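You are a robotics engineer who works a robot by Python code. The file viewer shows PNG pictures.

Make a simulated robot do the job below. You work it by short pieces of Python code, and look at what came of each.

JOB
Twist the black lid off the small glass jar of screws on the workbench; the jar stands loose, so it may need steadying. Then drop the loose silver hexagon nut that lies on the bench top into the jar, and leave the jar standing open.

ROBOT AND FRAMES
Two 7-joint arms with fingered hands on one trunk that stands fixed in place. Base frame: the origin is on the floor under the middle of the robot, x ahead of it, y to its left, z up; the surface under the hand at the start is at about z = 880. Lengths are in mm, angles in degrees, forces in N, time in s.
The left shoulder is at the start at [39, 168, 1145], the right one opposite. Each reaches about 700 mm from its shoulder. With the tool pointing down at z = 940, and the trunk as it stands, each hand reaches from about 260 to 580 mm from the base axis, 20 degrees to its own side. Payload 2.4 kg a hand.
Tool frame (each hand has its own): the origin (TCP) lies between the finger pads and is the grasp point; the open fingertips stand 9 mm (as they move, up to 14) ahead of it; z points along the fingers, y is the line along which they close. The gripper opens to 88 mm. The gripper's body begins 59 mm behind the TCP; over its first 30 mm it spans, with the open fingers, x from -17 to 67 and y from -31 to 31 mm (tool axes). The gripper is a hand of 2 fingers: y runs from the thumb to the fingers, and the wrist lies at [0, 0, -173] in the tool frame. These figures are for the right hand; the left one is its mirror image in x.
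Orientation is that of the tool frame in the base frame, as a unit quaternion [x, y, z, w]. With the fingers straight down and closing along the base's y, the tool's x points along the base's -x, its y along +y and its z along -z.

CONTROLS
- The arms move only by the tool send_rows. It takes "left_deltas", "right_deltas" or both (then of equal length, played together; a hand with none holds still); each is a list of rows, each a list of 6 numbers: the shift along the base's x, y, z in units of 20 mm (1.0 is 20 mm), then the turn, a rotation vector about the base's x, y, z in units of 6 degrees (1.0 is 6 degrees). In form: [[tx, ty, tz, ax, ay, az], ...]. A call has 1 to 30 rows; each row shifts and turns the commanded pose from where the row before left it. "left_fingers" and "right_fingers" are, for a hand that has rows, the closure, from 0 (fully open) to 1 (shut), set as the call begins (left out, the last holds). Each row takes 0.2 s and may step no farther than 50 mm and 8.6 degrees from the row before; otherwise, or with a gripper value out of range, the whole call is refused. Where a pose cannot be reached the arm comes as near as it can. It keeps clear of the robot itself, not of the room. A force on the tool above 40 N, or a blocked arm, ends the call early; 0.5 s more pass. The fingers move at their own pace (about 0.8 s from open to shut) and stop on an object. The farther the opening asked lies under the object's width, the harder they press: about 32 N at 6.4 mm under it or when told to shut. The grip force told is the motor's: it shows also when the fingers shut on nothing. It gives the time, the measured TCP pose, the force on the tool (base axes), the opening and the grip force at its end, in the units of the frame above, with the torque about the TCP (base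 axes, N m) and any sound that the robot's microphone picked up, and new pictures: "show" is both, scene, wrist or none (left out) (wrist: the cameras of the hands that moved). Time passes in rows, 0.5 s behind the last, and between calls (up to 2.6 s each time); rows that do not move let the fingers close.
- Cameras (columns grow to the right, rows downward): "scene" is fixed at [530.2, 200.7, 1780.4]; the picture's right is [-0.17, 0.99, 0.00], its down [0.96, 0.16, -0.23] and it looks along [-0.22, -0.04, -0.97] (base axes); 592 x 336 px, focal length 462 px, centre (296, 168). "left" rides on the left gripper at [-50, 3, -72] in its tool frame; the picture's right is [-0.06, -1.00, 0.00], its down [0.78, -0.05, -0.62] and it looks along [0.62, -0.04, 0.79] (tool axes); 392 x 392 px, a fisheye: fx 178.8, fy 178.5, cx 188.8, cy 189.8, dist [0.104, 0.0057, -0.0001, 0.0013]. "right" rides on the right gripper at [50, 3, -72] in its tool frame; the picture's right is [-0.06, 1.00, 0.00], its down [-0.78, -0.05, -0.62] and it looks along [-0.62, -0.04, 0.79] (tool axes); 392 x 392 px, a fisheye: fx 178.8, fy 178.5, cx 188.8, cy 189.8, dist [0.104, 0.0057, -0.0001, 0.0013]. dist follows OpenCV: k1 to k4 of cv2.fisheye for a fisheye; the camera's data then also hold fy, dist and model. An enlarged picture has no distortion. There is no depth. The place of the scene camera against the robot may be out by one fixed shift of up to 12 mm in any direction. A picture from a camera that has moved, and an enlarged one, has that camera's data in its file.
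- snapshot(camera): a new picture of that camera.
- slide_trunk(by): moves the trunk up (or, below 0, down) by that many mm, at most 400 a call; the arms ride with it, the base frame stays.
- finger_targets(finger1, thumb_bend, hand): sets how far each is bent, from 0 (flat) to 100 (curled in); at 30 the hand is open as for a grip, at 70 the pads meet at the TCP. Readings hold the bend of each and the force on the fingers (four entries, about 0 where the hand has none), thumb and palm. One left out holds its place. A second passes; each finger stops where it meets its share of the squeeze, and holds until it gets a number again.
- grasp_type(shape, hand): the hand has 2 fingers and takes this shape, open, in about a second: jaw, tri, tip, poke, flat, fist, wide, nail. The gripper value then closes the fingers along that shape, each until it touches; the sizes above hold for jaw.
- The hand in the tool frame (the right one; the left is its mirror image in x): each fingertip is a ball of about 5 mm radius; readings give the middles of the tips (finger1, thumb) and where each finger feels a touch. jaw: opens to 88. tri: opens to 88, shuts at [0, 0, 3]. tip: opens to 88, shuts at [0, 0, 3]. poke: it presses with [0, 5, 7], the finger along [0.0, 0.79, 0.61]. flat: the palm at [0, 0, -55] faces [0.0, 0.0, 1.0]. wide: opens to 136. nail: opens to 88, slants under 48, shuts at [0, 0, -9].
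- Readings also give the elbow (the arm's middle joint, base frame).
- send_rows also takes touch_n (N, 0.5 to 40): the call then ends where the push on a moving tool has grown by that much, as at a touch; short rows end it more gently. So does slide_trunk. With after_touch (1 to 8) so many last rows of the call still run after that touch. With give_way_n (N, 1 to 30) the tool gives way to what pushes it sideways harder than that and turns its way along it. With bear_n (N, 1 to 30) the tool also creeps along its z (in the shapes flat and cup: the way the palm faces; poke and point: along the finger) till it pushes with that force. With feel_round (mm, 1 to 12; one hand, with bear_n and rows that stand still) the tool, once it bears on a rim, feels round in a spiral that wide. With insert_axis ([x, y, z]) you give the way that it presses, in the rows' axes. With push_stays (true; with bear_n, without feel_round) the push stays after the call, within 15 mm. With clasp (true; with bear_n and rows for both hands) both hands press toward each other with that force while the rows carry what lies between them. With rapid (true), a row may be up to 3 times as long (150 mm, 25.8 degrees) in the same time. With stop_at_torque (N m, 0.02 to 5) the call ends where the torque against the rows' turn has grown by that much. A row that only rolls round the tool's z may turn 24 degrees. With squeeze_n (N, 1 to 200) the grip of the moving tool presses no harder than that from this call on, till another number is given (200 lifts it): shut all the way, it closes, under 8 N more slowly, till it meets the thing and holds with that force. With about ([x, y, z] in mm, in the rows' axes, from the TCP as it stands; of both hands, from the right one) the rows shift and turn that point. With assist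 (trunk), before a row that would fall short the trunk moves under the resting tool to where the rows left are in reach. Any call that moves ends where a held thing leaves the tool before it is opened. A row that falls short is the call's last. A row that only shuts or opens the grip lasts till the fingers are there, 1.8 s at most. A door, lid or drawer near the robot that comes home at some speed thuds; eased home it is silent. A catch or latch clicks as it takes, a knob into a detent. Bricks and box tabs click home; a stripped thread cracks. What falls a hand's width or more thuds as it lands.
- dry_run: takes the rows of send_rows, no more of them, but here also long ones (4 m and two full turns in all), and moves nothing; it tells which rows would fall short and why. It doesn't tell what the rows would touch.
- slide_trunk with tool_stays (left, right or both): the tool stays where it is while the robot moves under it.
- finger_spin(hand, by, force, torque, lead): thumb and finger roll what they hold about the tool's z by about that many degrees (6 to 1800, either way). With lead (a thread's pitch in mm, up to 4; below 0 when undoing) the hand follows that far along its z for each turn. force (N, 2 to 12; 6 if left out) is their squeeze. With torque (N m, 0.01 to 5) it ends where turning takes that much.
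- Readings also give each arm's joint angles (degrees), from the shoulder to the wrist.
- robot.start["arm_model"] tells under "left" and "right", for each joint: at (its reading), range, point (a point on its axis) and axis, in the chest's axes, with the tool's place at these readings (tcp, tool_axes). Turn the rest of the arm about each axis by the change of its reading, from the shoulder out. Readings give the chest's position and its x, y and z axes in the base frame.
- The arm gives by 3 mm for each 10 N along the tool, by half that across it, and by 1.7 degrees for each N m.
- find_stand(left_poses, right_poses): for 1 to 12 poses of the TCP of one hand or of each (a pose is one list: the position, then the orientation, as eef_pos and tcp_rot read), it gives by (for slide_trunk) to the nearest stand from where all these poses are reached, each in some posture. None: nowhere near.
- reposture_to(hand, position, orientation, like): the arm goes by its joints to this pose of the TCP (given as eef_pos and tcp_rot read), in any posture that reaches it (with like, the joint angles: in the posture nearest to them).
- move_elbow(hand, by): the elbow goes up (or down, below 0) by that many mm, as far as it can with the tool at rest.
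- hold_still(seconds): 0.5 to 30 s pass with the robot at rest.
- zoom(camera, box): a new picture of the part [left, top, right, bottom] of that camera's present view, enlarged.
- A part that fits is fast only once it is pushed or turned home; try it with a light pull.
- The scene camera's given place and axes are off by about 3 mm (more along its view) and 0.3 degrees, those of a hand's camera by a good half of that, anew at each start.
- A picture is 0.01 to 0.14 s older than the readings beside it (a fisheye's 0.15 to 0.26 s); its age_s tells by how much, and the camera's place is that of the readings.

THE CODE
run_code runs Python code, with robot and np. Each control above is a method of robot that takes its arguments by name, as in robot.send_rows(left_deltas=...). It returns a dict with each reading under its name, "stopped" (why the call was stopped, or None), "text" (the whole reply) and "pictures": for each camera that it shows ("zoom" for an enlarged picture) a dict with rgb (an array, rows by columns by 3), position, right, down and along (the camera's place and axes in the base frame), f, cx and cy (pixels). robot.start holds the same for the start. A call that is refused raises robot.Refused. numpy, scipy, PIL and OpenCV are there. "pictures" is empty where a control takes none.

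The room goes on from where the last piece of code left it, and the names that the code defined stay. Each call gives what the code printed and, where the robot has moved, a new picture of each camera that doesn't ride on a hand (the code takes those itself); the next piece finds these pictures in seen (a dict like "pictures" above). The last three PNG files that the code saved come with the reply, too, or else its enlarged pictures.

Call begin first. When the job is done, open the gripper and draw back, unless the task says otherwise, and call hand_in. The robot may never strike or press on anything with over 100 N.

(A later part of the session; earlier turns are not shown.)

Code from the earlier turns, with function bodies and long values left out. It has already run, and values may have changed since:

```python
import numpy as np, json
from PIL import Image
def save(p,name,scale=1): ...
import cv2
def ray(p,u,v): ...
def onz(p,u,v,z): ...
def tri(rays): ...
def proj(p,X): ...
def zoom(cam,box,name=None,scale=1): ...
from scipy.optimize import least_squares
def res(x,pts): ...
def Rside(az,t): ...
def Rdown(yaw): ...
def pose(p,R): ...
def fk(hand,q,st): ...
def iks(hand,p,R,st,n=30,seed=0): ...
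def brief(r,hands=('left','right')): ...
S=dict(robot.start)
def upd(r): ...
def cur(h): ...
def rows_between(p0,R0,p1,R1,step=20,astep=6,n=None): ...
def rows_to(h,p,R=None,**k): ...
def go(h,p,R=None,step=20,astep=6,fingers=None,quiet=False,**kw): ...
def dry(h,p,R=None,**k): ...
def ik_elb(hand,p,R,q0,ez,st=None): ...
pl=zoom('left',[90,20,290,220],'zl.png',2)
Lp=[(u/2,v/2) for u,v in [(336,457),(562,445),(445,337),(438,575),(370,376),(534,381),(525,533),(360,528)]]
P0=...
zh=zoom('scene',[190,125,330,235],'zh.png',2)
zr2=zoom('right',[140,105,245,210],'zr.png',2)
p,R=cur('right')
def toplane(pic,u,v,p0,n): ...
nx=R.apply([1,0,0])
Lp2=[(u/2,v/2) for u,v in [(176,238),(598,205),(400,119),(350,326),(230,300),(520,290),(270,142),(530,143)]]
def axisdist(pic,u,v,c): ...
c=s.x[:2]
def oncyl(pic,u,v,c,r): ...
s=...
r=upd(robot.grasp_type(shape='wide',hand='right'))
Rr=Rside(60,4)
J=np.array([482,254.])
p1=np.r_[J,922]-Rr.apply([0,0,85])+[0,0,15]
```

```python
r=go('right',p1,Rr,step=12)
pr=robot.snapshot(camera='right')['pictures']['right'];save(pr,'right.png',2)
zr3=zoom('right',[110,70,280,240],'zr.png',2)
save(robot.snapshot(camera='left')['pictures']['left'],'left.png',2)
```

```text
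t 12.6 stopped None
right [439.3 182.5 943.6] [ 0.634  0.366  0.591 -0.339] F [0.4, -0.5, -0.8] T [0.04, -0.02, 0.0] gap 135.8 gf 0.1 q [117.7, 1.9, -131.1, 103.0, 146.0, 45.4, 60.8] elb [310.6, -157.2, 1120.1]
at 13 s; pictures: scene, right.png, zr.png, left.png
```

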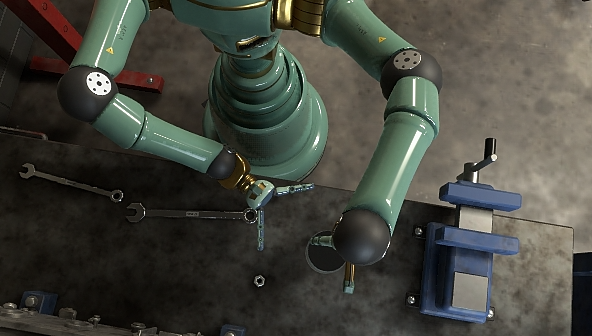

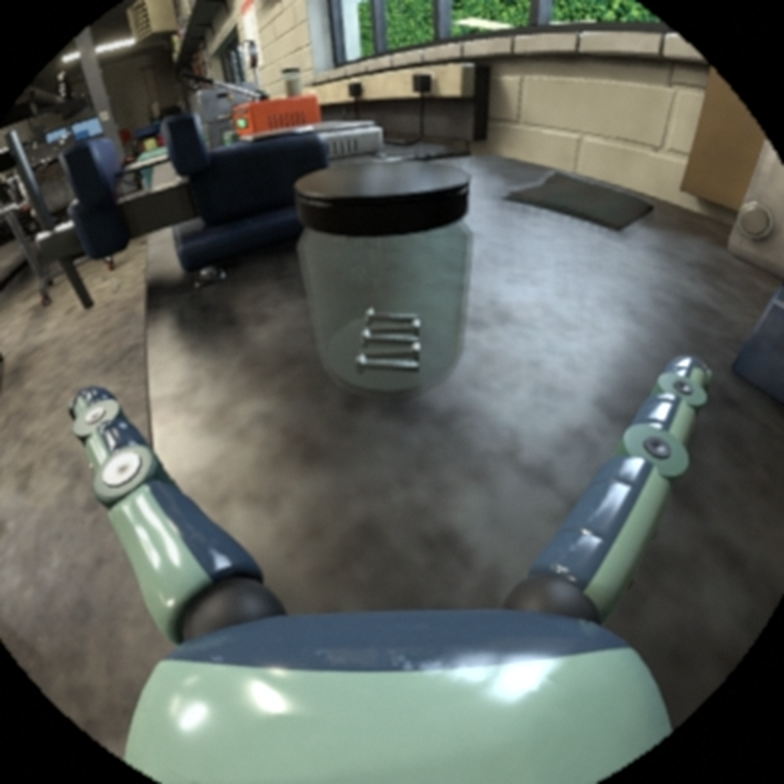

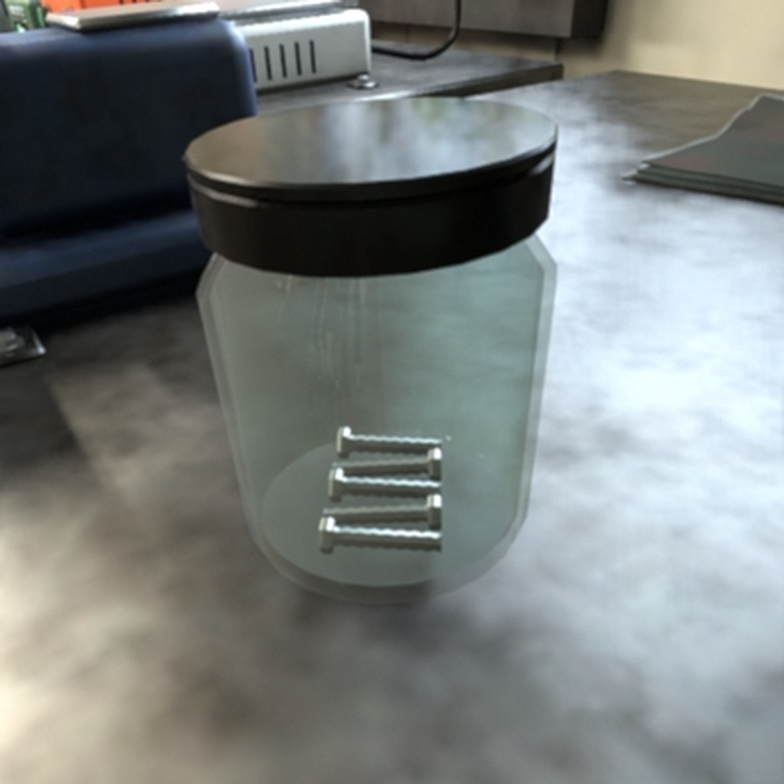

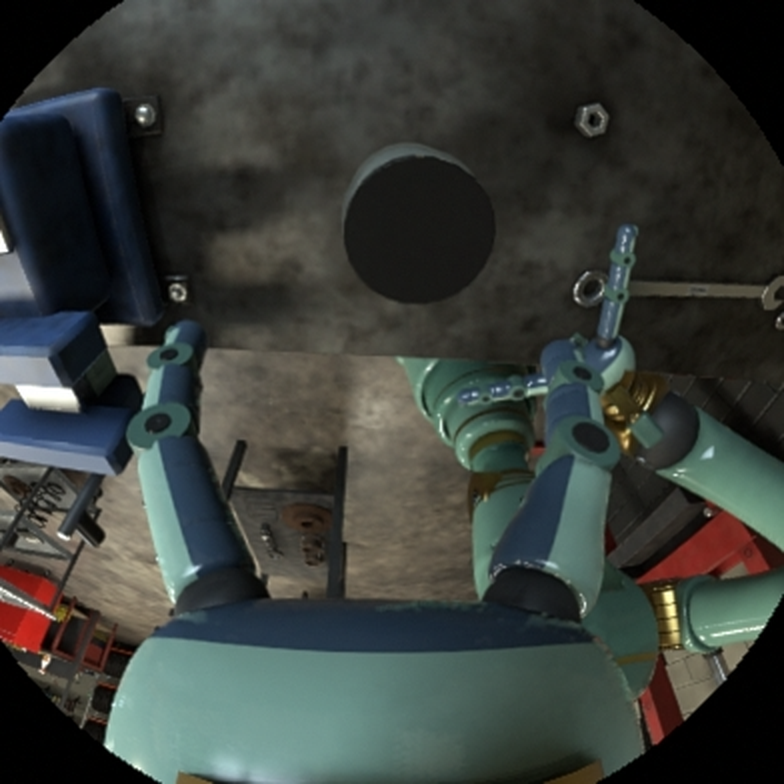

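```python
def circ(pic,c,z,r,n=360):
    a=np.linspace(0,2*np.pi,n,endpoint=False)
    return np.array([proj(pic,[c[0]+r*np.cos(t),c[1]+r*np.sin(t),z]) for t in a])
def dpoly(P,q):
    A=P;B=np.roll(P,-1,0);d=B-A;t=np.clip(((q-A)*d).sum(1)/(d*d).sum(1),0,1)
    D=q-(A+t[:,None]*d);i=np.argmin((D*D).sum(1));return np.linalg.norm(D[i])*np.sign(d[i,0]*D[i,1]-d[i,1]*D[i,0])
def fitc(L,x0):
    def f(x):
        out=[]
        for pic,ps in L:
            P=circ(pic,x[:2],x[2],x[3],90);out+=[dpoly(P,np.array(q)) for q in ps]
        return out
    return least_squares(f,x0,diff_step=1e-4)
Lp3=[(u/2,v/2) for u,v in [(184,157),(557,127),(420,97),(350,187),(230,178),(500,165),(260,116),(520,107)]]
s=fitc([(zr2,Lp2),(zr3,Lp3)],[482,254,972,34.5]);print(s.x,np.round(s.fun,1))
s2=fitc([(zr2,Lp2),(zr3,Lp3),(pl,Lp)],[482,254,972,34.5]);print(s2.x,np.round(s2.fun,1))
c=s.x[:2]
for uv in [(196,295),(556,265),(252,535),(528,515),(212,252),(540,230)]: print(uv,axisdist(zr3,uv[0]/2,uv[1]/2,c))
print(oncyl(zr3,350/2,277/2,c,s.x[3]),oncyl(zr3,390/2,603/2,c,35))
```

```text
[486.62960214 255.97584872 968.98656018  35.87991442] [-1.6  3.1 -0.4  0.2 -0.4 -1.2 -0.6 -1.   2.3 -2.8  1.3  0.6 -0.2 -0.7
  0.8 -0.1]
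[484.09369118 253.31210012 970.22936545  34.74821331] [-2.5  7.6  1.9 -0.9 -2.1 -0.5  1.   2.5  1.2 -0.8  0.   2.8  1.4  2.
 -0.9 -0.9  1.1 -1.5 -4.2  3.8 -1.5 -7.3  0.2  0.7]
(196, 295) (np.float64(39.945297147849615), np.float64(943.9552780996391))
(556, 265) (np.float64(37.37266516878768), np.float64(945.4519286999498))
(252, 535) (np.float64(38.88591614277343), np.float64(877.6842422114739))
(528, 515) (np.float64(38.418942213022085), np.float64(880.5246269571556))
(212, 252) (np.float64(34.94610569621025), np.float64(951.5976184815155))
(540, 230) (np.float64(33.39595318964544), np.float64(951.8852611907324))
[464.16591439 227.99816132 954.95333101] [468.32600405 226.14334468 874.91091384]
at 13 s; pictures: none, as the robot has not moved
```

```python
J=np.array([484,254.5])
r=go('right',np.r_[J,920]-Rr.apply([0,0,45]),Rr,step=10,touch_n=5)
r=go('right',np.r_[J,920]-Rr.apply([0,0,5]),Rr,step=5,touch_n=4)
pr=robot.snapshot(camera='right')['pictures']['right'];save(pr,'right.png',2)
pl2=zoom('left',[130,50,300,220],'zl.png',2)
print(S['right_finger forces'])
```

```text
t 14.8 stopped None
right [460.7 215.4 921.1] [ 0.634  0.364  0.59  -0.343] F [-0.2, 0.2, -0.1] T [0.03, -0.02, 0.01] gap 135.8 gf 0.1 q [108.9, -2.4, -127.0, 89.3, 143.1, 39.0, 60.1] elb [321.4, -135.0, 1078.6]
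t 17.0 stopped None
right [482.2 251.2 920.2] [ 0.633  0.363  0.591 -0.343] F [-0.8, -1.1, -0.5] T [0.02, 0.03, -0.01] gap 135.8 gf 0.1 q [102.6, -8.3, -123.0, 74.4, 139.8, 31.3, 61.3] elb [318.2, -107.8, 1052.1]
[0.0, 0.0, 0.0, 0.1, 0.1, 0.1]
at 17 s; pictures: scene, right.png, zl.png
```

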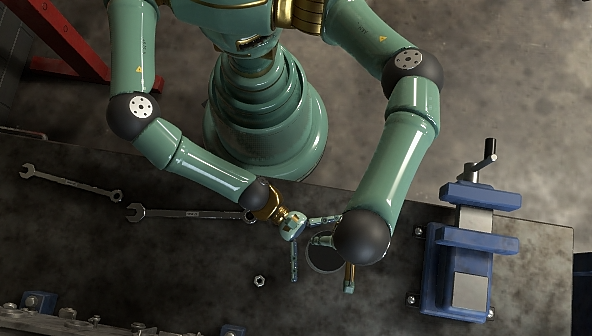

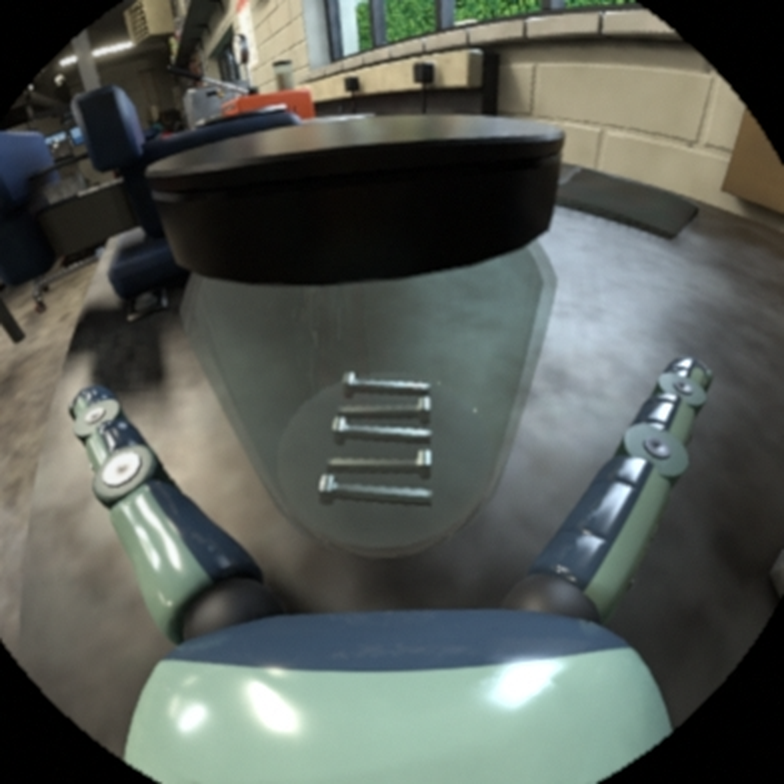

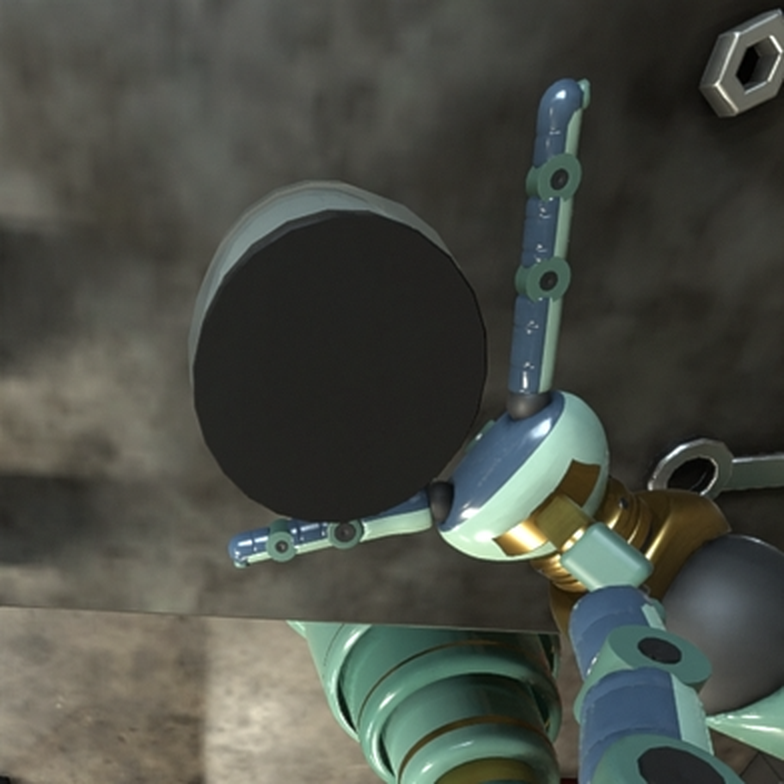

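```python
p,R=cur('right')
tips=[p+R.apply(t) for t in S['right_fingertips']];print(tips)
a=onz(pl2,563/2,100/2,tips[0][2]);b=onz(pl2,245/2,547/2,tips[1][2]);print(a,b,np.linalg.norm(a-b))
Lp4=[(u/2,v/2) for u,v in [(194,372),(486,350),(345,210),(335,521),(235,260),(445,255),(440,470),(225,462)]]
s=least_squares(lambda x:res([x[0],x[1],971,x[2]],[(pl2,Lp4)]),[480,255,35]);print(s.x,np.round(s.fun,1))
off=(a+b)/2-(tips[0]+tips[1])/2;print('off',off)
print('jar in tool (left cam)',R.inv().apply(np.r_[s.x[:2]-off[:2],920]-p))
# right camera: tangents of the jar body
for uv in [(181,315),(556,280),(270,505),(490,495),(146,172),(564,130)]:
    o,d=ray(pr,uv[0]/2,uv[1]/2);print(uv,np.degrees(np.arctan2(d[1],d[0])),axisdist(pr,uv[0]/2,uv[1]/2,J))
print(pr['position'],[ (proj(pr,t)*2).round() for t in tips])
```

```text
[array([539.20241628, 203.34904522, 920.76627256]), array([411.83656158, 275.74752068, 921.09764216])]
[541.72660156 201.03044854 920.76627256] [413.18932467 273.69204773 921.09764216] 147.6538159227171
[484.39301082 254.12128526  34.50405932] [ 0.  -0.1  0.1  0.6  0.9 -0.7  0.2 -1.1]
off [ 1.93847419 -2.18703481  0.        ]
jar in tool (left cam) [ 0.08662296 -2.33720569  4.55298681]
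(181, 315) 95.43758465389179 (np.float64(38.02496495256627), np.float64(947.9699077847667))
(556, 280) 31.37187180242569 (np.float64(38.92390428268354), np.float64(948.262435856379))
(270, 505) 97.08750106634719 (np.float64(39.78784752075512), np.float64(886.0676617350241))
(490, 495) 32.228123157539706 (np.float64(38.004811180681344), np.float64(875.5132430249904))
(146, 172) 92.82378492885542 (np.float64(35.1682568536927), np.float64(971.6088098056755))
(564, 130) 34.05291892484671 (np.float64(36.01803248167733), np.float64(972.1511905272606))
[452.  189.4 975.7] [array([667., 379.]), array([ 95., 410.])]
at 17 s; pictures: none, as the robot has not moved
```

```python
p,R=cur('right')
r=go('right',p+R.apply([0,-1,9]),R,step=3,touch_n=4)
Z=[[0]*6]
r=upd(robot.send_rows(right_deltas=Z*3,right_fingers=0.3));brief(r,('right',));print(r['right_fingertips'],r['right_finger forces'])
r=upd(robot.send_rows(right_deltas=Z*8,right_fingers=1.0,squeeze_n=7));print(r['text'])
pr=robot.snapshot(camera='right')['pictures']['right'];save(pr,'right.png',2)
pl3=zoom('left',[130,50,300,220],'zl.png',2)
```

```text
t 18.3 stopped None
right [487.  258.8 918.9] [ 0.633  0.364  0.591 -0.342] F [0.7, -0.8, 0.0] T [0.0, 0.0, 0.0] gap 135.8 gf 0.1 q [101.3, -10.0, -122.3, 70.7, 138.6, 29.6, 62.2] elb [314.1, -97.3, 1049.5]
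t 20.1 stopped None
right [485.9 258.5 920.5] [ 0.633  0.363  0.592 -0.343] F [0.9, 0.0, -1.0] T [0.02, 0.02, -0.01] gap 91.4 gf 0.0 q [101.5, -9.9, -122.3, 71.0, 138.8, 29.6, 62.0] elb [314.2, -97.9, 1050.2]
[[0.0, 53.4, 0.7], [0.1, -55.1, 1.6]] [0.0, 0.0, 0.0, 0.0, 0.1, 0.1]
t: 22.7
left_eef_pos: [477.9, 273.0, 1062.0]
left_tcp_rot: [0.0, 1.0, -0.001, 0.0]
left_ft_force: [-1.6, 0.9, 0.4]
left_mean force: [-0.11, 0.14, 0.05]
left_torque: [0.01, -0.04, -0.01]
left_finger_gap: 87.7
left_gripper_force: 0.1
left_shape: jaw
left_bend: [30.0, 30.0]
left_finger forces: [0.0, 0.0, 0.0, 0.0, 0.0, 0.0]
left_fingertips: [[0.0, 49.7, 3.4], [-0.1, -50.0, 3.0]]
left_joint angles: [136.7, 39.6, -120.0, 62.3, 117.3, -101.0, 107.5]
left_elbow: [234.0, 319.9, 1177.3]
right_eef_pos: [485.9, 258.6, 920.5]
right_tcp_rot: [0.633, 0.363, 0.592, -0.343]
right_ft_force: [-0.4, 1.0, 0.2]
right_mean force: [-0.09, 0.21, 0.06]
right_torque: [-0.04, 0.01, 0.01]
right_finger_gap: 68.7
right_gripper_force: 7.4
right_shape: wide
right_bend: [40.0, 38.0]
right_finger forces: [7.3, 0.1, 0.1, 0.1, 7.5, 0.0]
right_fingertips: [[-0.2, 37.8, 3.3], [0.0, -41.1, 3.1]]
right_touch: [[-0.2, 35.6, 0.8], [0.5, -37.6, -4.6]]
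right_joint angles: [101.5, -9.9, -122.3, 70.9, 138.8, 29.6, 62.0]
right_elbow: [314.8, -97.3, 1048.0]
right joints allow a turn about the tool's z of: [170.0, -260.0]
trunk travel left (down, up): [-275.0, 575.0]
chest position: [37.2, 1.5, 1047.9]
chest axes: [[0.9911, -0.0002, -0.1329], [0.0, 1.0, -0.0013], [0.1329, 0.0013, 0.9911]]
at 23 s; pictures: scene, right.png, zl.png
```

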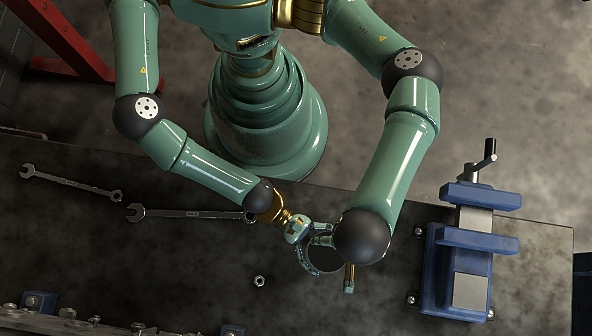

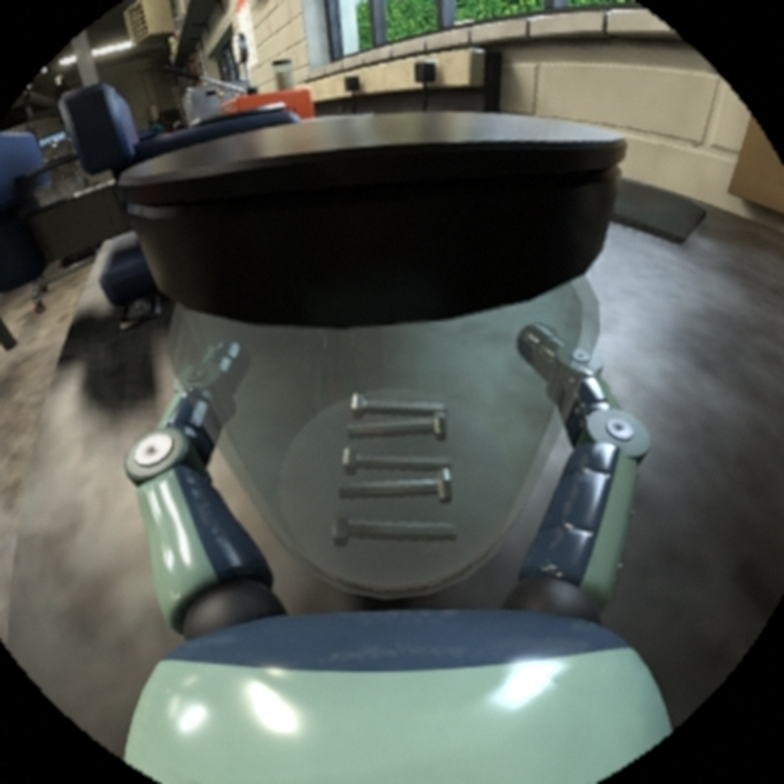

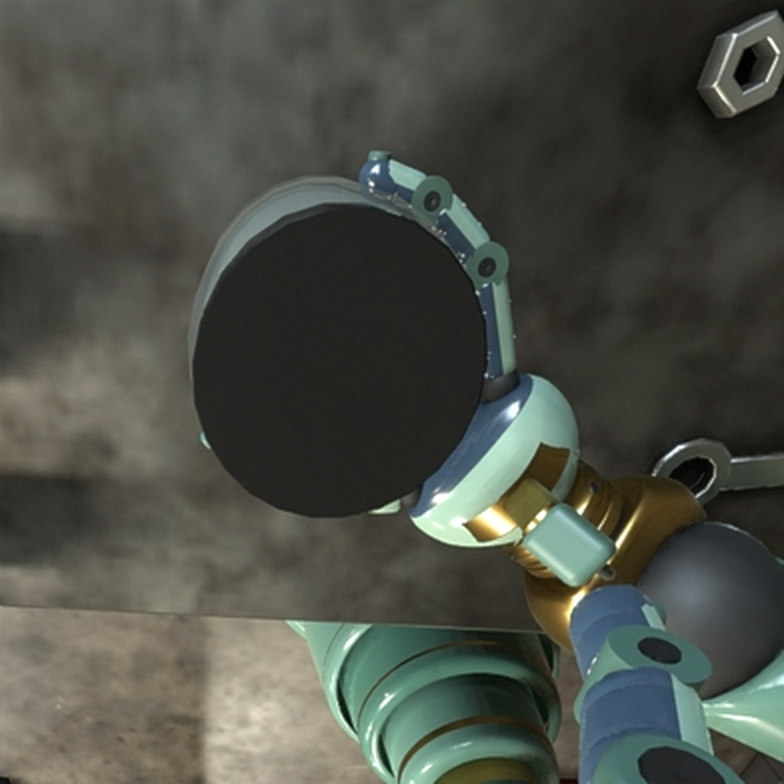

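```python
r=upd(robot.send_rows(right_deltas=Z*5,right_fingers=1.0,squeeze_n=30));brief(r,('right',));print(r['right_finger forces'],r['right_touch'])
r=go('left',[484,254,1050],Rdown(-85),astep=8)
pa=zoom('left',[110,50,280,220],'za.png',2)
r=go('left',[484,254,1020],Rdown(-168),astep=8)
pb=zoom('left',[100,60,290,250],'zb.png',2)
save(robot.snapshot(camera='right')['pictures']['right'],'right.png',2)
```

```text
t 23.8 stopped None
right [485.9 258.5 920.4] [ 0.633  0.363  0.591 -0.342] F [-0.4, 0.6, -0.8] T [0.02, 0.0, 0.0] gap 64.1 gf 30.5 q [101.5, -9.9, -122.3, 71.0, 138.8, 29.6, 62.0] elb [315.4, -98.2, 1049.6]
[31.1, 0.1, 0.1, 0.0, 29.9, 0.0] [[-0.4, 38.3, 0.9], [-0.2, -34.8, -6.1]]
t 26.5 stopped None
left [ 483.3  254.6 1047.9] [0.677 0.736 0.001 0.   ] F [0.8, 0.3, -0.5] T [-0.02, 0.0, 0.04] gap 87.7 gf 0.0 q [130.9, 39.6, -111.0, 63.9, 112.0, -102.0, 26.8] elb [244.4, 316.7, 1159.0]
t 29.0 stopped None
left [ 485.5  254.7 1022.1] [ 0.995  0.105 -0.002  0.002] F [0.0, 0.2, -0.4] T [0.01, 0.02, 0.01] gap 87.7 gf 0.1 q [125.2, 42.1, -104.9, 67.1, 107.4, -101.6, -53.7] elb [250.2, 328.4, 1139.3]
at 29 s; pictures: scene, za.png, zb.png, right.png
```

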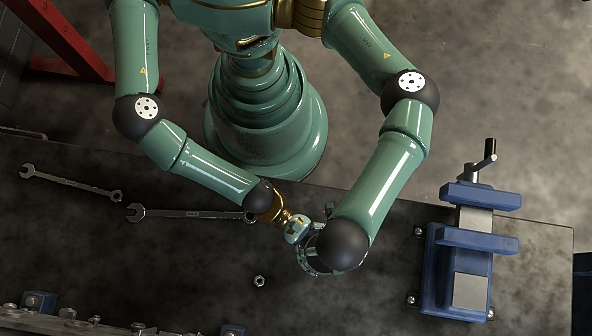

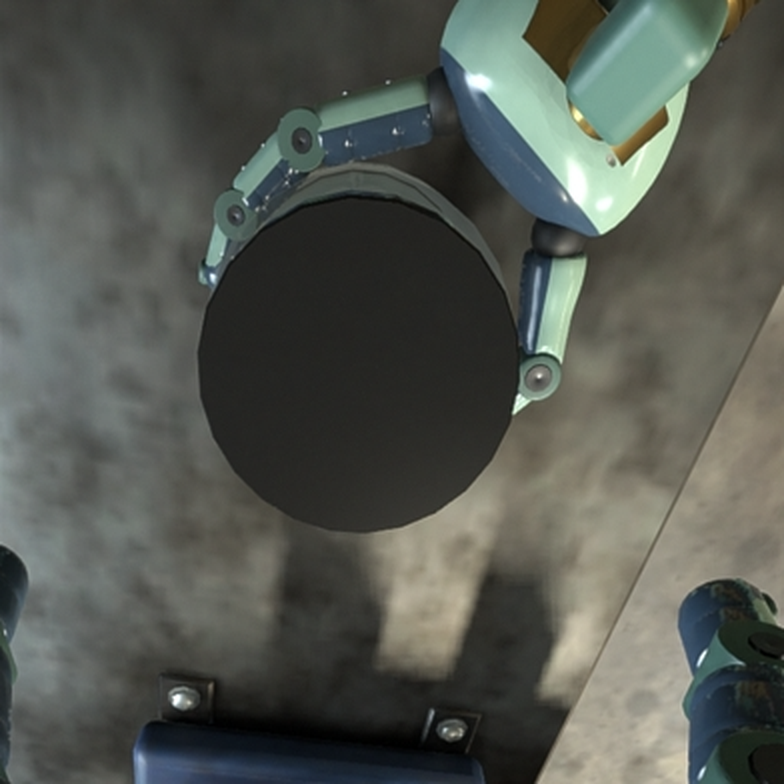

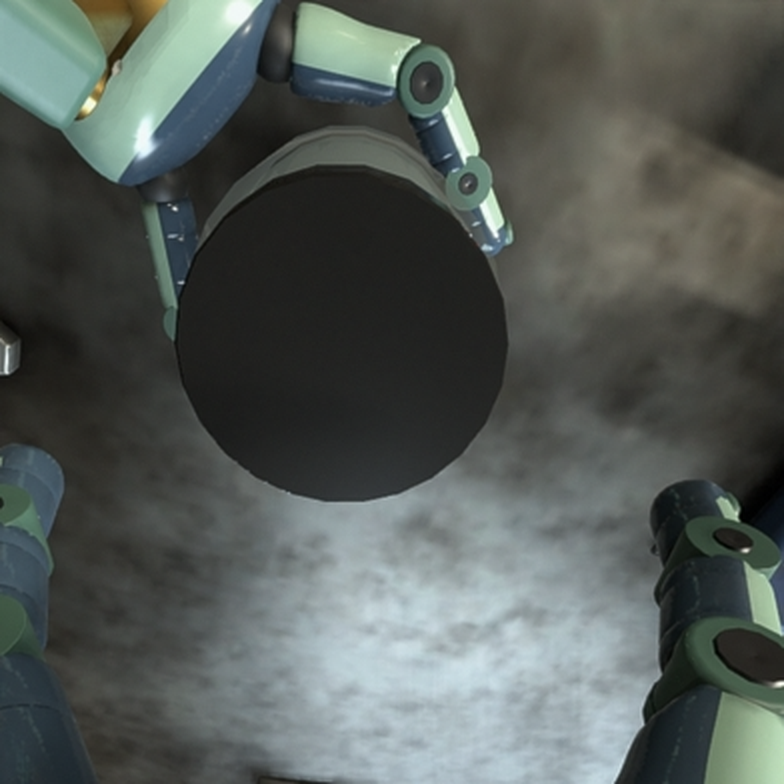

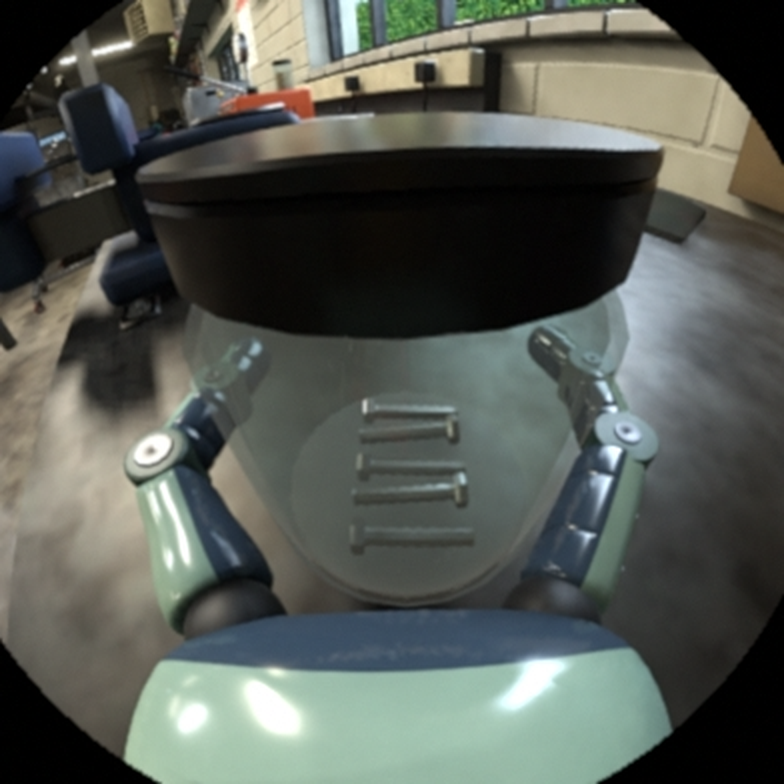

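```python
def darkcontour(pic,seed,thr=None):
    g=cv2.GaussianBlur(np.asarray(pic['rgb']).astype(np.float32).mean(2),(0,0),0.8)
    out=[];s0=np.array(seed,float)
    for a in np.linspace(0,2*np.pi,36,endpoint=False):
        d=np.array([np.cos(a),np.sin(a)]);rs=np.arange(50,130,0.25)
        P=s0+rs[:,None]*d
        v=cv2.remap(g,P[:,0].astype(np.float32)[None],P[:,1].astype(np.float32)[None],cv2.INTER_LINEAR)[0]
        base=np.median(v[:30]);idx=np.where(v>base+16)[0]
        if len(idx): out.append(tuple(P[idx[0]]))
    return out
La=darkcontour(pa,(180,182));Lb=darkcontour(pb,(171,168))
s=least_squares(res,[484,254,971,34.5],args=([(pa,La),(pb,Lb)],),loss='soft_l1',f_scale=0.4);print(s.x,np.round(s.fun,1))
for pic,L in((pa,La),(pb,Lb)):
    s1=least_squares(lambda x:res([x[0],x[1],971,x[2]],[(pic,L)]),[480,255,35],loss='soft_l1',f_scale=0.4);print(s1.x)
```

```text
[484.85581321 249.08473316 966.78104741  35.47420981] [-0.1 -0.5 -0.1 -0.5 -0.5 -0.4 -0.7 -0.7 -0.4 -0.   0.3  0.6  0.1  0.2
  0.1 -0.2 -0.3 -0.1 -0.4 -0.4  0.  -0.4 -0.4 -0.3 -0.2  0.1 -0.   0.1
  0.   0.1 -0.2 -0.4 -0.3 -0.3 -0.3  0.3  0.1  0.3  0.5  0.5  0.2  0.1
  0.2  0.  -0.3 -0.3 -0.1 -0.1  0.4  0.1  0.2  0.4  0.4  4.2  0.2 -0.2
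 -0.   0.2 -0.2  0.1  0.1  0.5  0.7  0.6  0.5  0.6  0.2  0.  -0.4 -0.1
 -0.2  0.1]
[485.11882391 247.8683978   34.3192262 ]
[483.23515332 248.75678285  34.47684648]
at 29 s; pictures: none, as the robot has not moved
```

```python
C=np.array([484.5,248.7])
r=go('left',np.r_[C,990],Rdown(-168),step=8,fingers=0.55)
print(r['left_fingertips'])
r=go('left',np.r_[C,970],Rdown(-168),step=1.5,touch_n=2.5)
print(r['left_fingertips'],r.get('left_touch'),r['left_finger forces'])
r=upd(robot.hold_still(seconds=0.5));brief(r);print(r['left_mean force'],r['right_mean force'])
```

```text
t 30.4 stopped None
left [484.9 246.6 989.8] [0.994 0.106 0.    0.002] F [-0.5, -0.3, -0.5] T [0.01, 0.01, -0.02] gap 37.9 gf 0.1 q [121.9, 44.2, -104.8, 73.1, 105.8, -97.1, -50.2] elb [250.5, 337.3, 1124.9]
[[-0.2, 22.6, 3.8], [0.1, -26.0, 3.1]]
t 32.8 stopped stopped in row 9 (left hand): the force on the tool changed by as much as was asked; the commanded pose now lies on the row's line, as far along as the tool got
left [484.1 248.4 980.2] [ 0.994  0.106  0.    -0.002] F [0.9, 0.5, 2.1] T [-0.03, -0.04, 0.0] gap 39.0 gf 0.1 q [120.8, 44.8, -104.8, 74.2, 104.9, -96.2, -49.7] elb [248.0, 337.9, 1119.6]
[[0.4, 24.6, 3.3], [-0.5, -24.3, 3.1]] [[0.4, 24.2, 9.1], None] [1.5, 0.1, 0.0, 0.1, 0.1, 0.0]
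t 33.3 stopped None
left [484.  248.4 980.1] [ 0.994  0.106 -0.001 -0.002] F [-0.1, -0.2, 0.7] T [-0.02, 0.03, 0.02] gap 39.7 gf 0.1 q [120.8, 44.8, -104.8, 74.3, 104.9, -96.2, -49.7] elb [248.0, 337.9, 1119.6]
right [485.9 258.4 920.4] [ 0.633  0.363  0.591 -0.342] F [-0.4, 0.0, -0.3] T [-0.02, -0.04, -0.01] gap 64.1 gf 29.5 q [101.8, -9.8, -122.3, 71.2, 139.2, 29.7, 61.9] elb [315.4, -98.2, 1049.6]
[0.34, 0.29, 1.55] [-0.09, -0.19, -0.53]
at 33 s; pictures: scene
```

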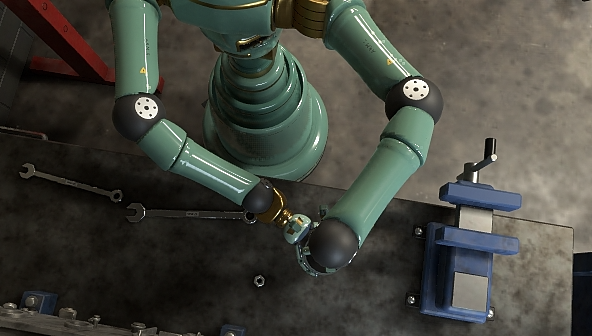

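```python
r=go('left',np.r_[C,987],Rdown(-168),step=4)
r=upd(robot.send_rows(left_deltas=Z*3,left_fingers=0.0))
r=go('left',np.r_[C,965.5],Rdown(-168),step=4,touch_n=4)
save(robot.snapshot(camera='right')['pictures']['right'],'right.png',2)
pc=robot.snapshot(camera='left')['pictures']['left'];save(pc,'left.png',2)
```

```text
t 34.1 stopped None
left [484.1 248.7 986.2] [ 0.994  0.106 -0.001 -0.002] F [0.9, 0.3, 0.5] T [-0.04, 0.0, -0.01] gap 39.8 gf 0.0 q [121.2, 44.4, -104.5, 73.2, 105.1, -97.1, -50.3] elb [249.8, 335.9, 1123.1]
t 37.0 stopped None
left [486.5 248.7 966. ] [0.995 0.103 0.003 0.001] F [-1.1, 0.3, -0.2] T [-0.04, -0.01, 0.0] gap 87.8 gf 0.2 q [118.9, 45.4, -104.4, 75.0, 103.9, -94.4, -49.9] elb [245.7, 343.2, 1115.3]
at 37 s; pictures: scene, right.png, left.png
```

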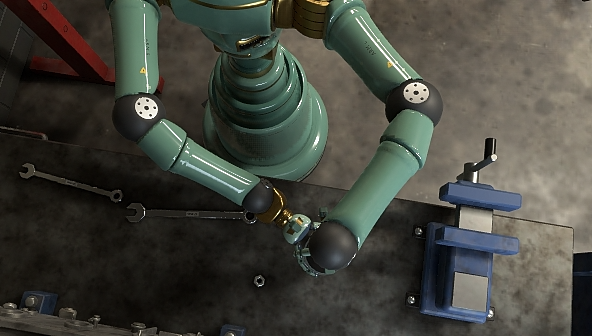

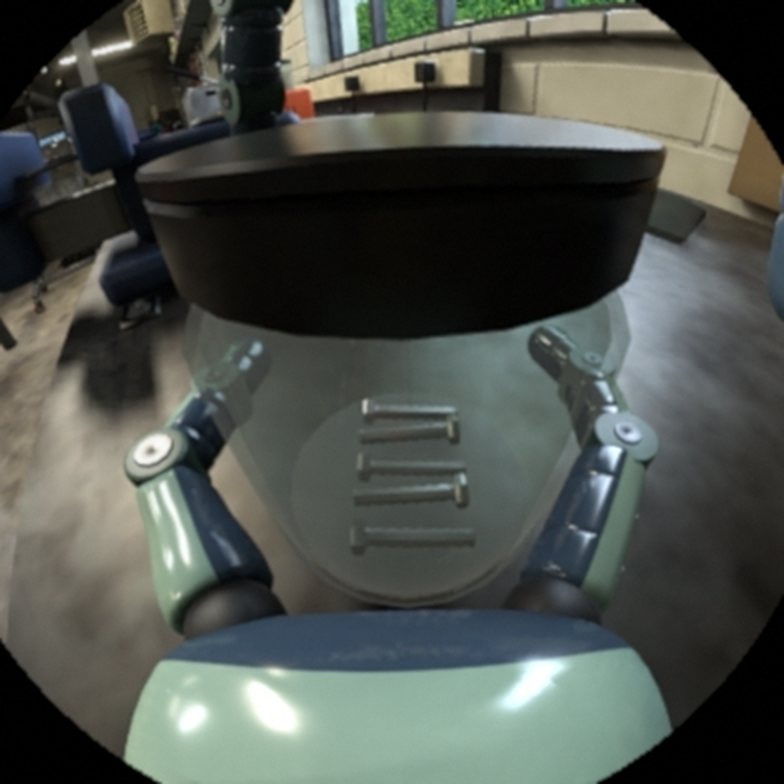

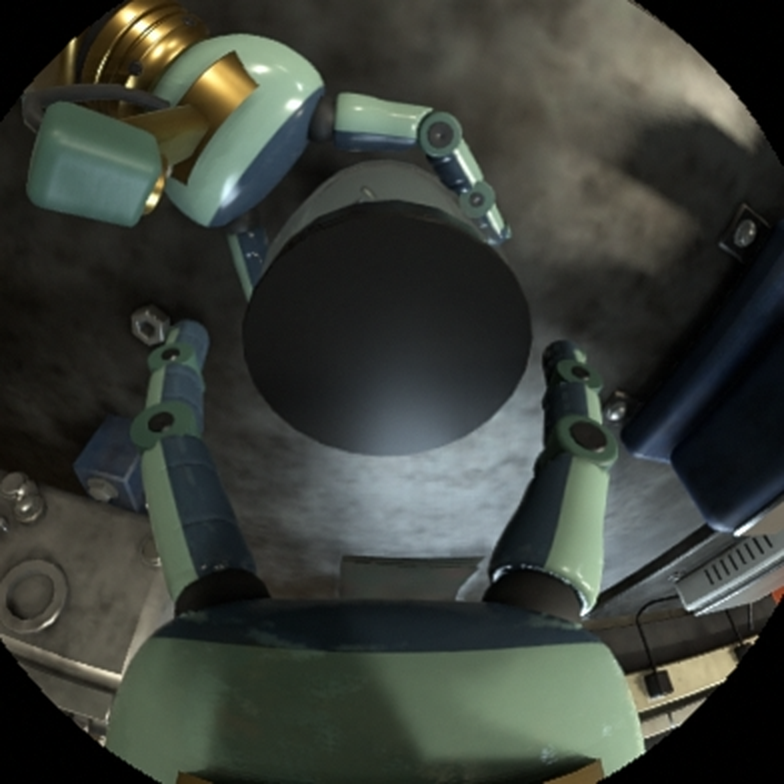

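```python
Lc=[(u/2,v/2) for u,v in [(243,330),(531,330),(388,456),(385,200),(280,410),(495,410),(275,252),(500,255)]]
s1=least_squares(lambda x:res([x[0],x[1],971,x[2]],[(pc,Lc)]),[480,255,35]);print(s1.x,np.round(s1.fun,1))
p,R=cur('left');print(R.inv().apply(np.r_[s1.x[:2],p[2]]-p))
for t in S['left_fingertips']: print(proj(pc,p+R.apply(t))*2)
for uv in [(187,340),(563,360)]:
    X=onz(pc,uv[0]/2,uv[1]/2,p[2]-3.2);print(R.inv().apply(X-p))
```

```text
[481.53447584 249.15449032  33.54991565] [-0.3 -0.4  1.4  1.1 -1.  -0.4  0.1 -0.5]
[-4.7670445  -1.46195093 -0.0312705 ]
[194.71019582 345.71332913]
[562.27993895 365.40673064]
[-1.93845812 51.18430778  3.32230308]
[ -1.86390537 -50.07724129   3.05880711]
at 37 s; pictures: none, as the robot has not moved
```

```python
C=np.array([483.6,249.8])
r=go('left',np.r_[C,965.5],Rdown(-168),step=1.5)
r=upd(robot.send_rows(left_deltas=Z*7,left_fingers=1.0,squeeze_n=7));brief(r);print(r['left_fingertips'],r.get('left_touch'),r['left_finger forces'],r['left_mean force'],r['right_mean force'])
r=upd(robot.send_rows(left_deltas=Z*5,left_fingers=1.0,squeeze_n=28));brief(r);print(r['left_fingertips'],r.get('left_touch'),r['left_finger forces'],r['left_mean force'],r['right_mean force'])
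save(robot.snapshot(camera='right')['pictures']['right'],'right.png',2)
pc=robot.snapshot(camera='left')['pictures']['left'];save(pc,'left.png',2)
```

```text
t 38.0 stopped None
left [482.  249.8 964.6] [0.995 0.103 0.003 0.001] F [0.2, -0.4, -0.1] T [0.02, 0.0, 0.02] gap 87.8 gf 0.1 q [119.0, 46.3, -104.4, 76.6, 103.8, -94.3, -49.3] elb [246.6, 346.1, 1114.8]
t 40.6 stopped None
left [481.8 249.7 964.6] [0.995 0.103 0.003 0.002] F [-1.4, -0.4, 0.8] T [-0.02, 0.0, 0.01] gap 67.9 gf 6.6 q [119.0, 46.4, -104.4, 76.6, 103.8, -94.3, -49.3] elb [243.8, 346.8, 1112.9]
right [486.1 258.6 920.5] [ 0.633  0.363  0.592 -0.342] F [1.6, 0.0, 0.2] T [-0.02, 0.01, 0.02] gap 64.1 gf 29.9 q [101.8, -9.8, -122.2, 71.1, 139.1, 29.6, 61.9] elb [315.4, -98.2, 1049.6]
[[0.2, 37.6, 3.6], [-0.1, -38.3, 3.5]] [[0.4, 34.7, 3.8], [2.1, -36.0, 2.2]] [6.3, 0.0, 0.0, 0.0, 6.0, 0.0] [-0.84, -0.3, 0.03] [0.73, -0.05, 0.04]
t 41.7 stopped None
left [480.6 249.5 965.5] [0.995 0.102 0.003 0.003] F [-3.8, 0.0, 1.0] T [0.01, -0.02, -0.02] gap 59.3 gf 28.2 q [119.1, 46.4, -104.4, 76.7, 103.8, -94.3, -49.3] elb [243.8, 346.8, 1112.9]
right [487.8 260.9 919.4] [ 0.634  0.362  0.591 -0.343] F [4.1, -0.5, 0.2] T [0.0, 0.1, 0.06] gap 63.9 gf 30.0 q [101.7, -9.8, -122.1, 70.9, 138.8, 29.4, 62.2] elb [315.4, -98.2, 1049.6]
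[[-0.3, 36.0, 4.3], [0.2, -36.8, 3.5]] [[0.4, 35.3, 3.8], [1.5, -34.7, 1.6]] [25.4, 0.0, 0.0, 0.0, 25.4, 0.1] [-2.8, -0.54, 0.44] [2.78, 0.19, 0.0]
at 42 s; pictures: scene, right.png, left.png
```

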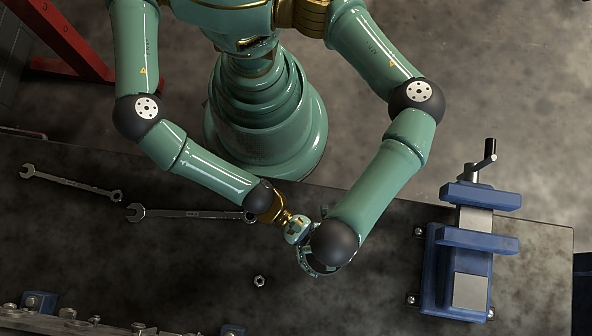

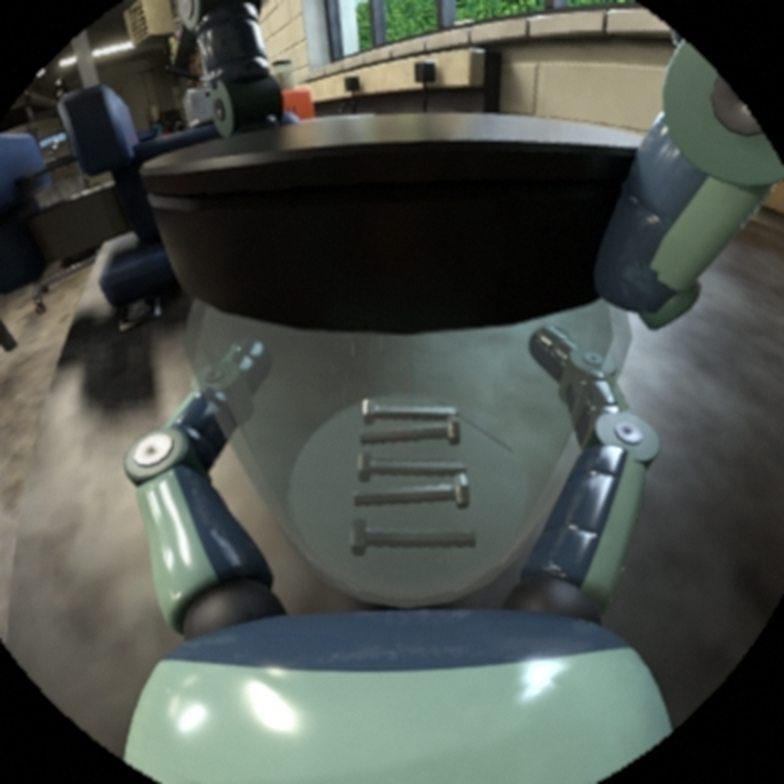

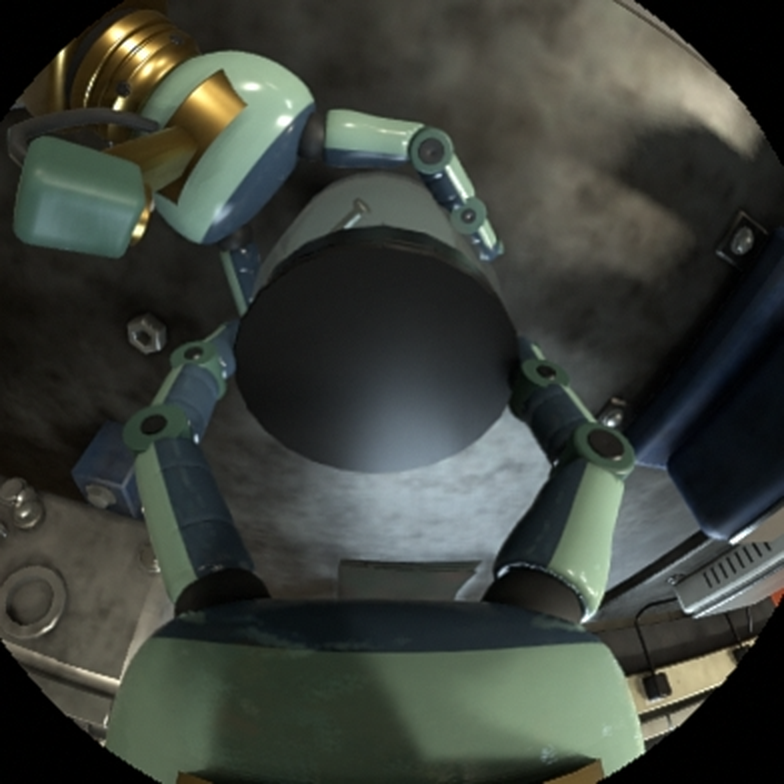

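```python
def mv(h,d=(0,0,0),rv=(0,0,0),n=1,hold=0,**kw):
    rows=[[float(v) for v in np.r_[np.array(d)/n/20,np.array(rv)/n/6]]]*n+[[0]*6]*hold
    return upd(robot.send_rows(**{h+'_deltas':rows},**kw))
def rep(r):
    brief(r);print(' L',r['left_fingertips'],r.get('left_touch'),r['left_finger forces'],r.get('left_mean force'));print(' R',r['right_fingertips'],r.get('right_touch'),r['right_finger forces'],r.get('right_mean force'))
    for l in r['text'].split('\n'):
        if 'sound' in l or 'heard' in l: print(l)
r=mv('left',n=3,left_fingers=0.05)
r=mv('left',(2.7,0.2,0.8),n=2,hold=2);brief(r)
r=mv('left',n=6,left_fingers=1.0,squeeze_n=7)
r=mv('left',n=5,left_fingers=1.0,squeeze_n=28);rep(r)
```

```text
t 44.2 stopped None
left [485.1 248.6 965.5] [0.995 0.103 0.003 0.001] F [0.2, 0.3, -0.4] T [0.0, 0.04, 0.0] gap 83.4 gf 0.2 q [118.8, 45.8, -104.3, 75.6, 103.8, -94.3, -49.7] elb [248.3, 341.6, 1112.7]
right [486.7 258.6 920.1] [ 0.634  0.363  0.592 -0.342] F [-0.6, 0.2, -0.1] T [-0.01, -0.03, -0.03] gap 63.8 gf 29.9 q [101.8, -9.8, -122.3, 71.2, 139.1, 29.7, 61.9] elb [315.4, -98.2, 1049.6]
t 47.5 stopped None
left [485.2 249.1 965.1] [0.995 0.103 0.003 0.002] F [-4.6, 0.0, 0.5] T [-0.04, -0.01, -0.02] gap 59.9 gf 27.6 q [118.9, 46.0, -104.3, 75.8, 103.8, -94.4, -49.6] elb [247.7, 343.4, 1115.4]
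right [485.5 260.1 920.4] [ 0.634  0.362  0.591 -0.343] F [4.1, 0.3, -0.1] T [0.02, 0.11, 0.02] gap 63.8 gf 29.9 q [101.7, -9.8, -122.1, 70.9, 138.8, 29.4, 62.2] elb [315.4, -98.2, 1049.6]
 L [[-0.3, 36.9, 3.6], [0.0, -38.0, 3.1]] [[0.7, 34.8, 3.0], [0.6, -36.1, 0.8]] [25.3, 0.0, 0.0, 0.0, 25.7, 0.0] [-3.39, -0.51, 0.43]
 R [[-0.3, 40.7, 2.0], [-0.3, -33.8, 2.6]] [[0.2, 40.3, -0.5], [0.0, -33.5, -7.4]] [32.0, 0.0, 0.0, 0.0, 27.9, 0.1] [3.05, 0.71, -0.16]
at 48 s; pictures: scene
```

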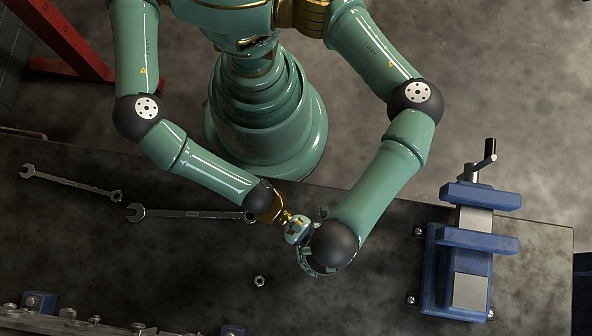

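```python
pd_=zoom('left',[95,90,285,280],'zl.png',2)
p,R=cur('left')
im=Image.open('zl.png');from PIL import ImageDraw
d=ImageDraw.Draw(im)
P=circ(pd_,p[:2],971,34.5,60)*2
d.line([tuple(q) for q in np.r_[P,P[:1]]],fill=(255,0,0))
for t in S['left_fingertips']:
    q=proj(pd_,p+R.apply(t))*2;d.ellipse([q[0]-3,q[1]-3,q[0]+3,q[1]+3],fill=(255,255,0))
im.save('zl.png')
```

```text
at 48 s; pictures: zl.png
```

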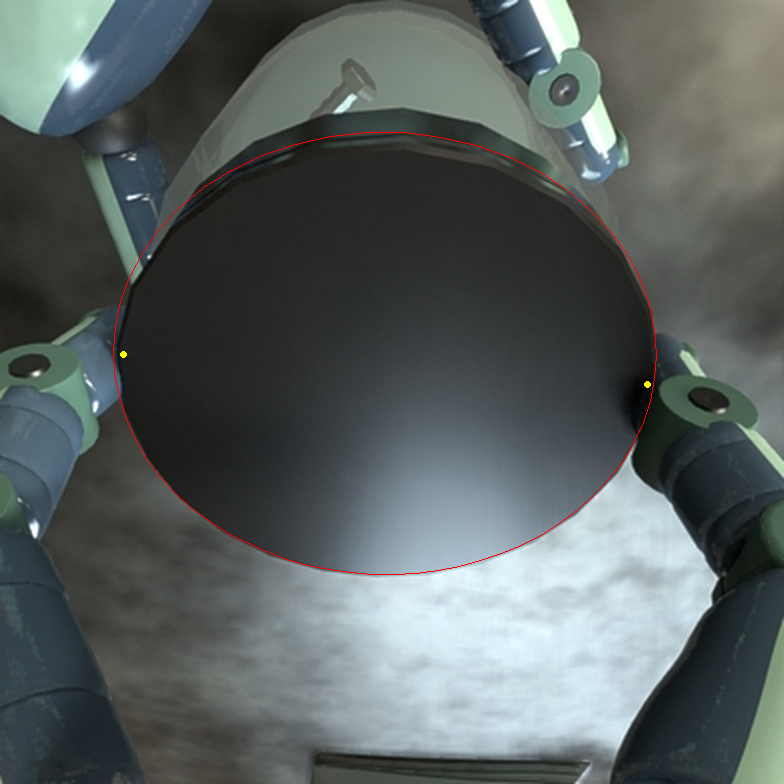

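```python
for i in range(3):
    r=mv('left',(0,0,0),(0,0,8),n=3,stop_at_torque=1.8);rep(r)
save(robot.snapshot(camera='right')['pictures']['right'],'right.png',2)
save(robot.snapshot(camera='left')['pictures']['left'],'left.png',2)
```

```text
t 48.5 stopped None
left [484.1 247.7 964.9] [ 0.987  0.163 -0.001  0.004] F [-4.6, -1.2, 1.3] T [-0.04, -0.03, -0.46] gap 60.0 gf 27.9 q [118.8, 45.7, -104.2, 75.4, 104.1, -94.7, -42.7] elb [246.4, 341.9, 1112.9]
right [485.2 260.3 920.6] [ 0.632  0.366  0.588 -0.347] F [5.1, 0.8, 0.0] T [0.05, 0.18, 0.51] gap 63.9 gf 30.6 q [101.4, -9.5, -121.7, 70.7, 137.1, 28.5, 63.2] elb [315.0, -100.5, 1046.5]
 L [[-0.3, 36.9, 3.6], [0.0, -38.0, 3.1]] [[0.8, 34.3, 2.9], [1.1, -35.6, 1.2]] [28.1, 0.0, 0.1, 0.0, 24.3, 0.0] None
 R [[-0.3, 40.7, 2.0], [0.6, -32.0, 2.2]] [[-0.3, 40.8, -2.3], [-0.7, -32.7, -8.3]] [36.5, 0.0, 0.1, 0.0, 28.6, 0.1] None
t 49.4 stopped None
left [482.8 247.3 965.6] [0.972 0.234 0.    0.004] F [-2.6, -0.4, -0.9] T [-0.06, 0.03, -0.36] gap 59.9 gf 28.0 q [118.8, 45.9, -104.1, 75.9, 104.0, -94.6, -34.1] elb [250.6, 344.3, 1113.3]
right [486.7 259.8 921. ] [ 0.632  0.367  0.588 -0.347] F [3.5, 1.1, -0.2] T [0.05, 0.07, 0.47] gap 63.9 gf 30.0 q [101.4, -9.5, -121.7, 70.8, 137.2, 28.6, 63.1] elb [315.0, -100.5, 1046.5]
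 L [[-0.3, 36.9, 3.6], [0.0, -38.0, 3.1]] [[0.9, 35.0, 3.3], [0.2, -35.2, 0.6]] [26.9, 0.0, 0.0, 0.0, 24.2, 0.0] None
 R [[-0.3, 40.7, 2.0], [0.2, -33.1, 1.7]] [[-0.5, 39.7, -2.5], [0.4, -33.6, -9.2]] [34.7, 0.0, 0.0, 0.1, 29.0, 0.0] None
t 50.3 stopped None
left [483.4 248.4 965.9] [ 0.953  0.302 -0.002  0.003] F [-4.5, -2.3, 0.5] T [-0.06, -0.04, -0.15] gap 59.9 gf 28.1 q [120.9, 45.2, -107.2, 74.8, 106.1, -93.8, -27.1] elb [249.4, 336.0, 1118.4]
right [487.  259.9 920.9] [ 0.633  0.365  0.589 -0.345] F [4.2, 3.7, 1.1] T [0.02, 0.11, 0.23] gap 63.9 gf 30.3 q [102.1, -9.7, -121.8, 71.0, 138.4, 28.7, 62.5] elb [318.2, -97.0, 1048.6]
 L [[-0.3, 36.9, 3.6], [0.4, -36.8, 3.7]] [[1.0, 35.2, 2.8], [1.0, -34.5, 1.4]] [27.1, 0.1, 0.0, 0.0, 25.1, 0.0] None
 R [[-0.3, 40.7, 2.0], [0.2, -33.1, 1.7]] [[0.0, 40.3, -2.0], [-0.1, -33.4, -8.7]] [34.6, 0.1, 0.1, 0.0, 30.0, 0.0] None
at 50 s; pictures: scene, right.png, left.png
```

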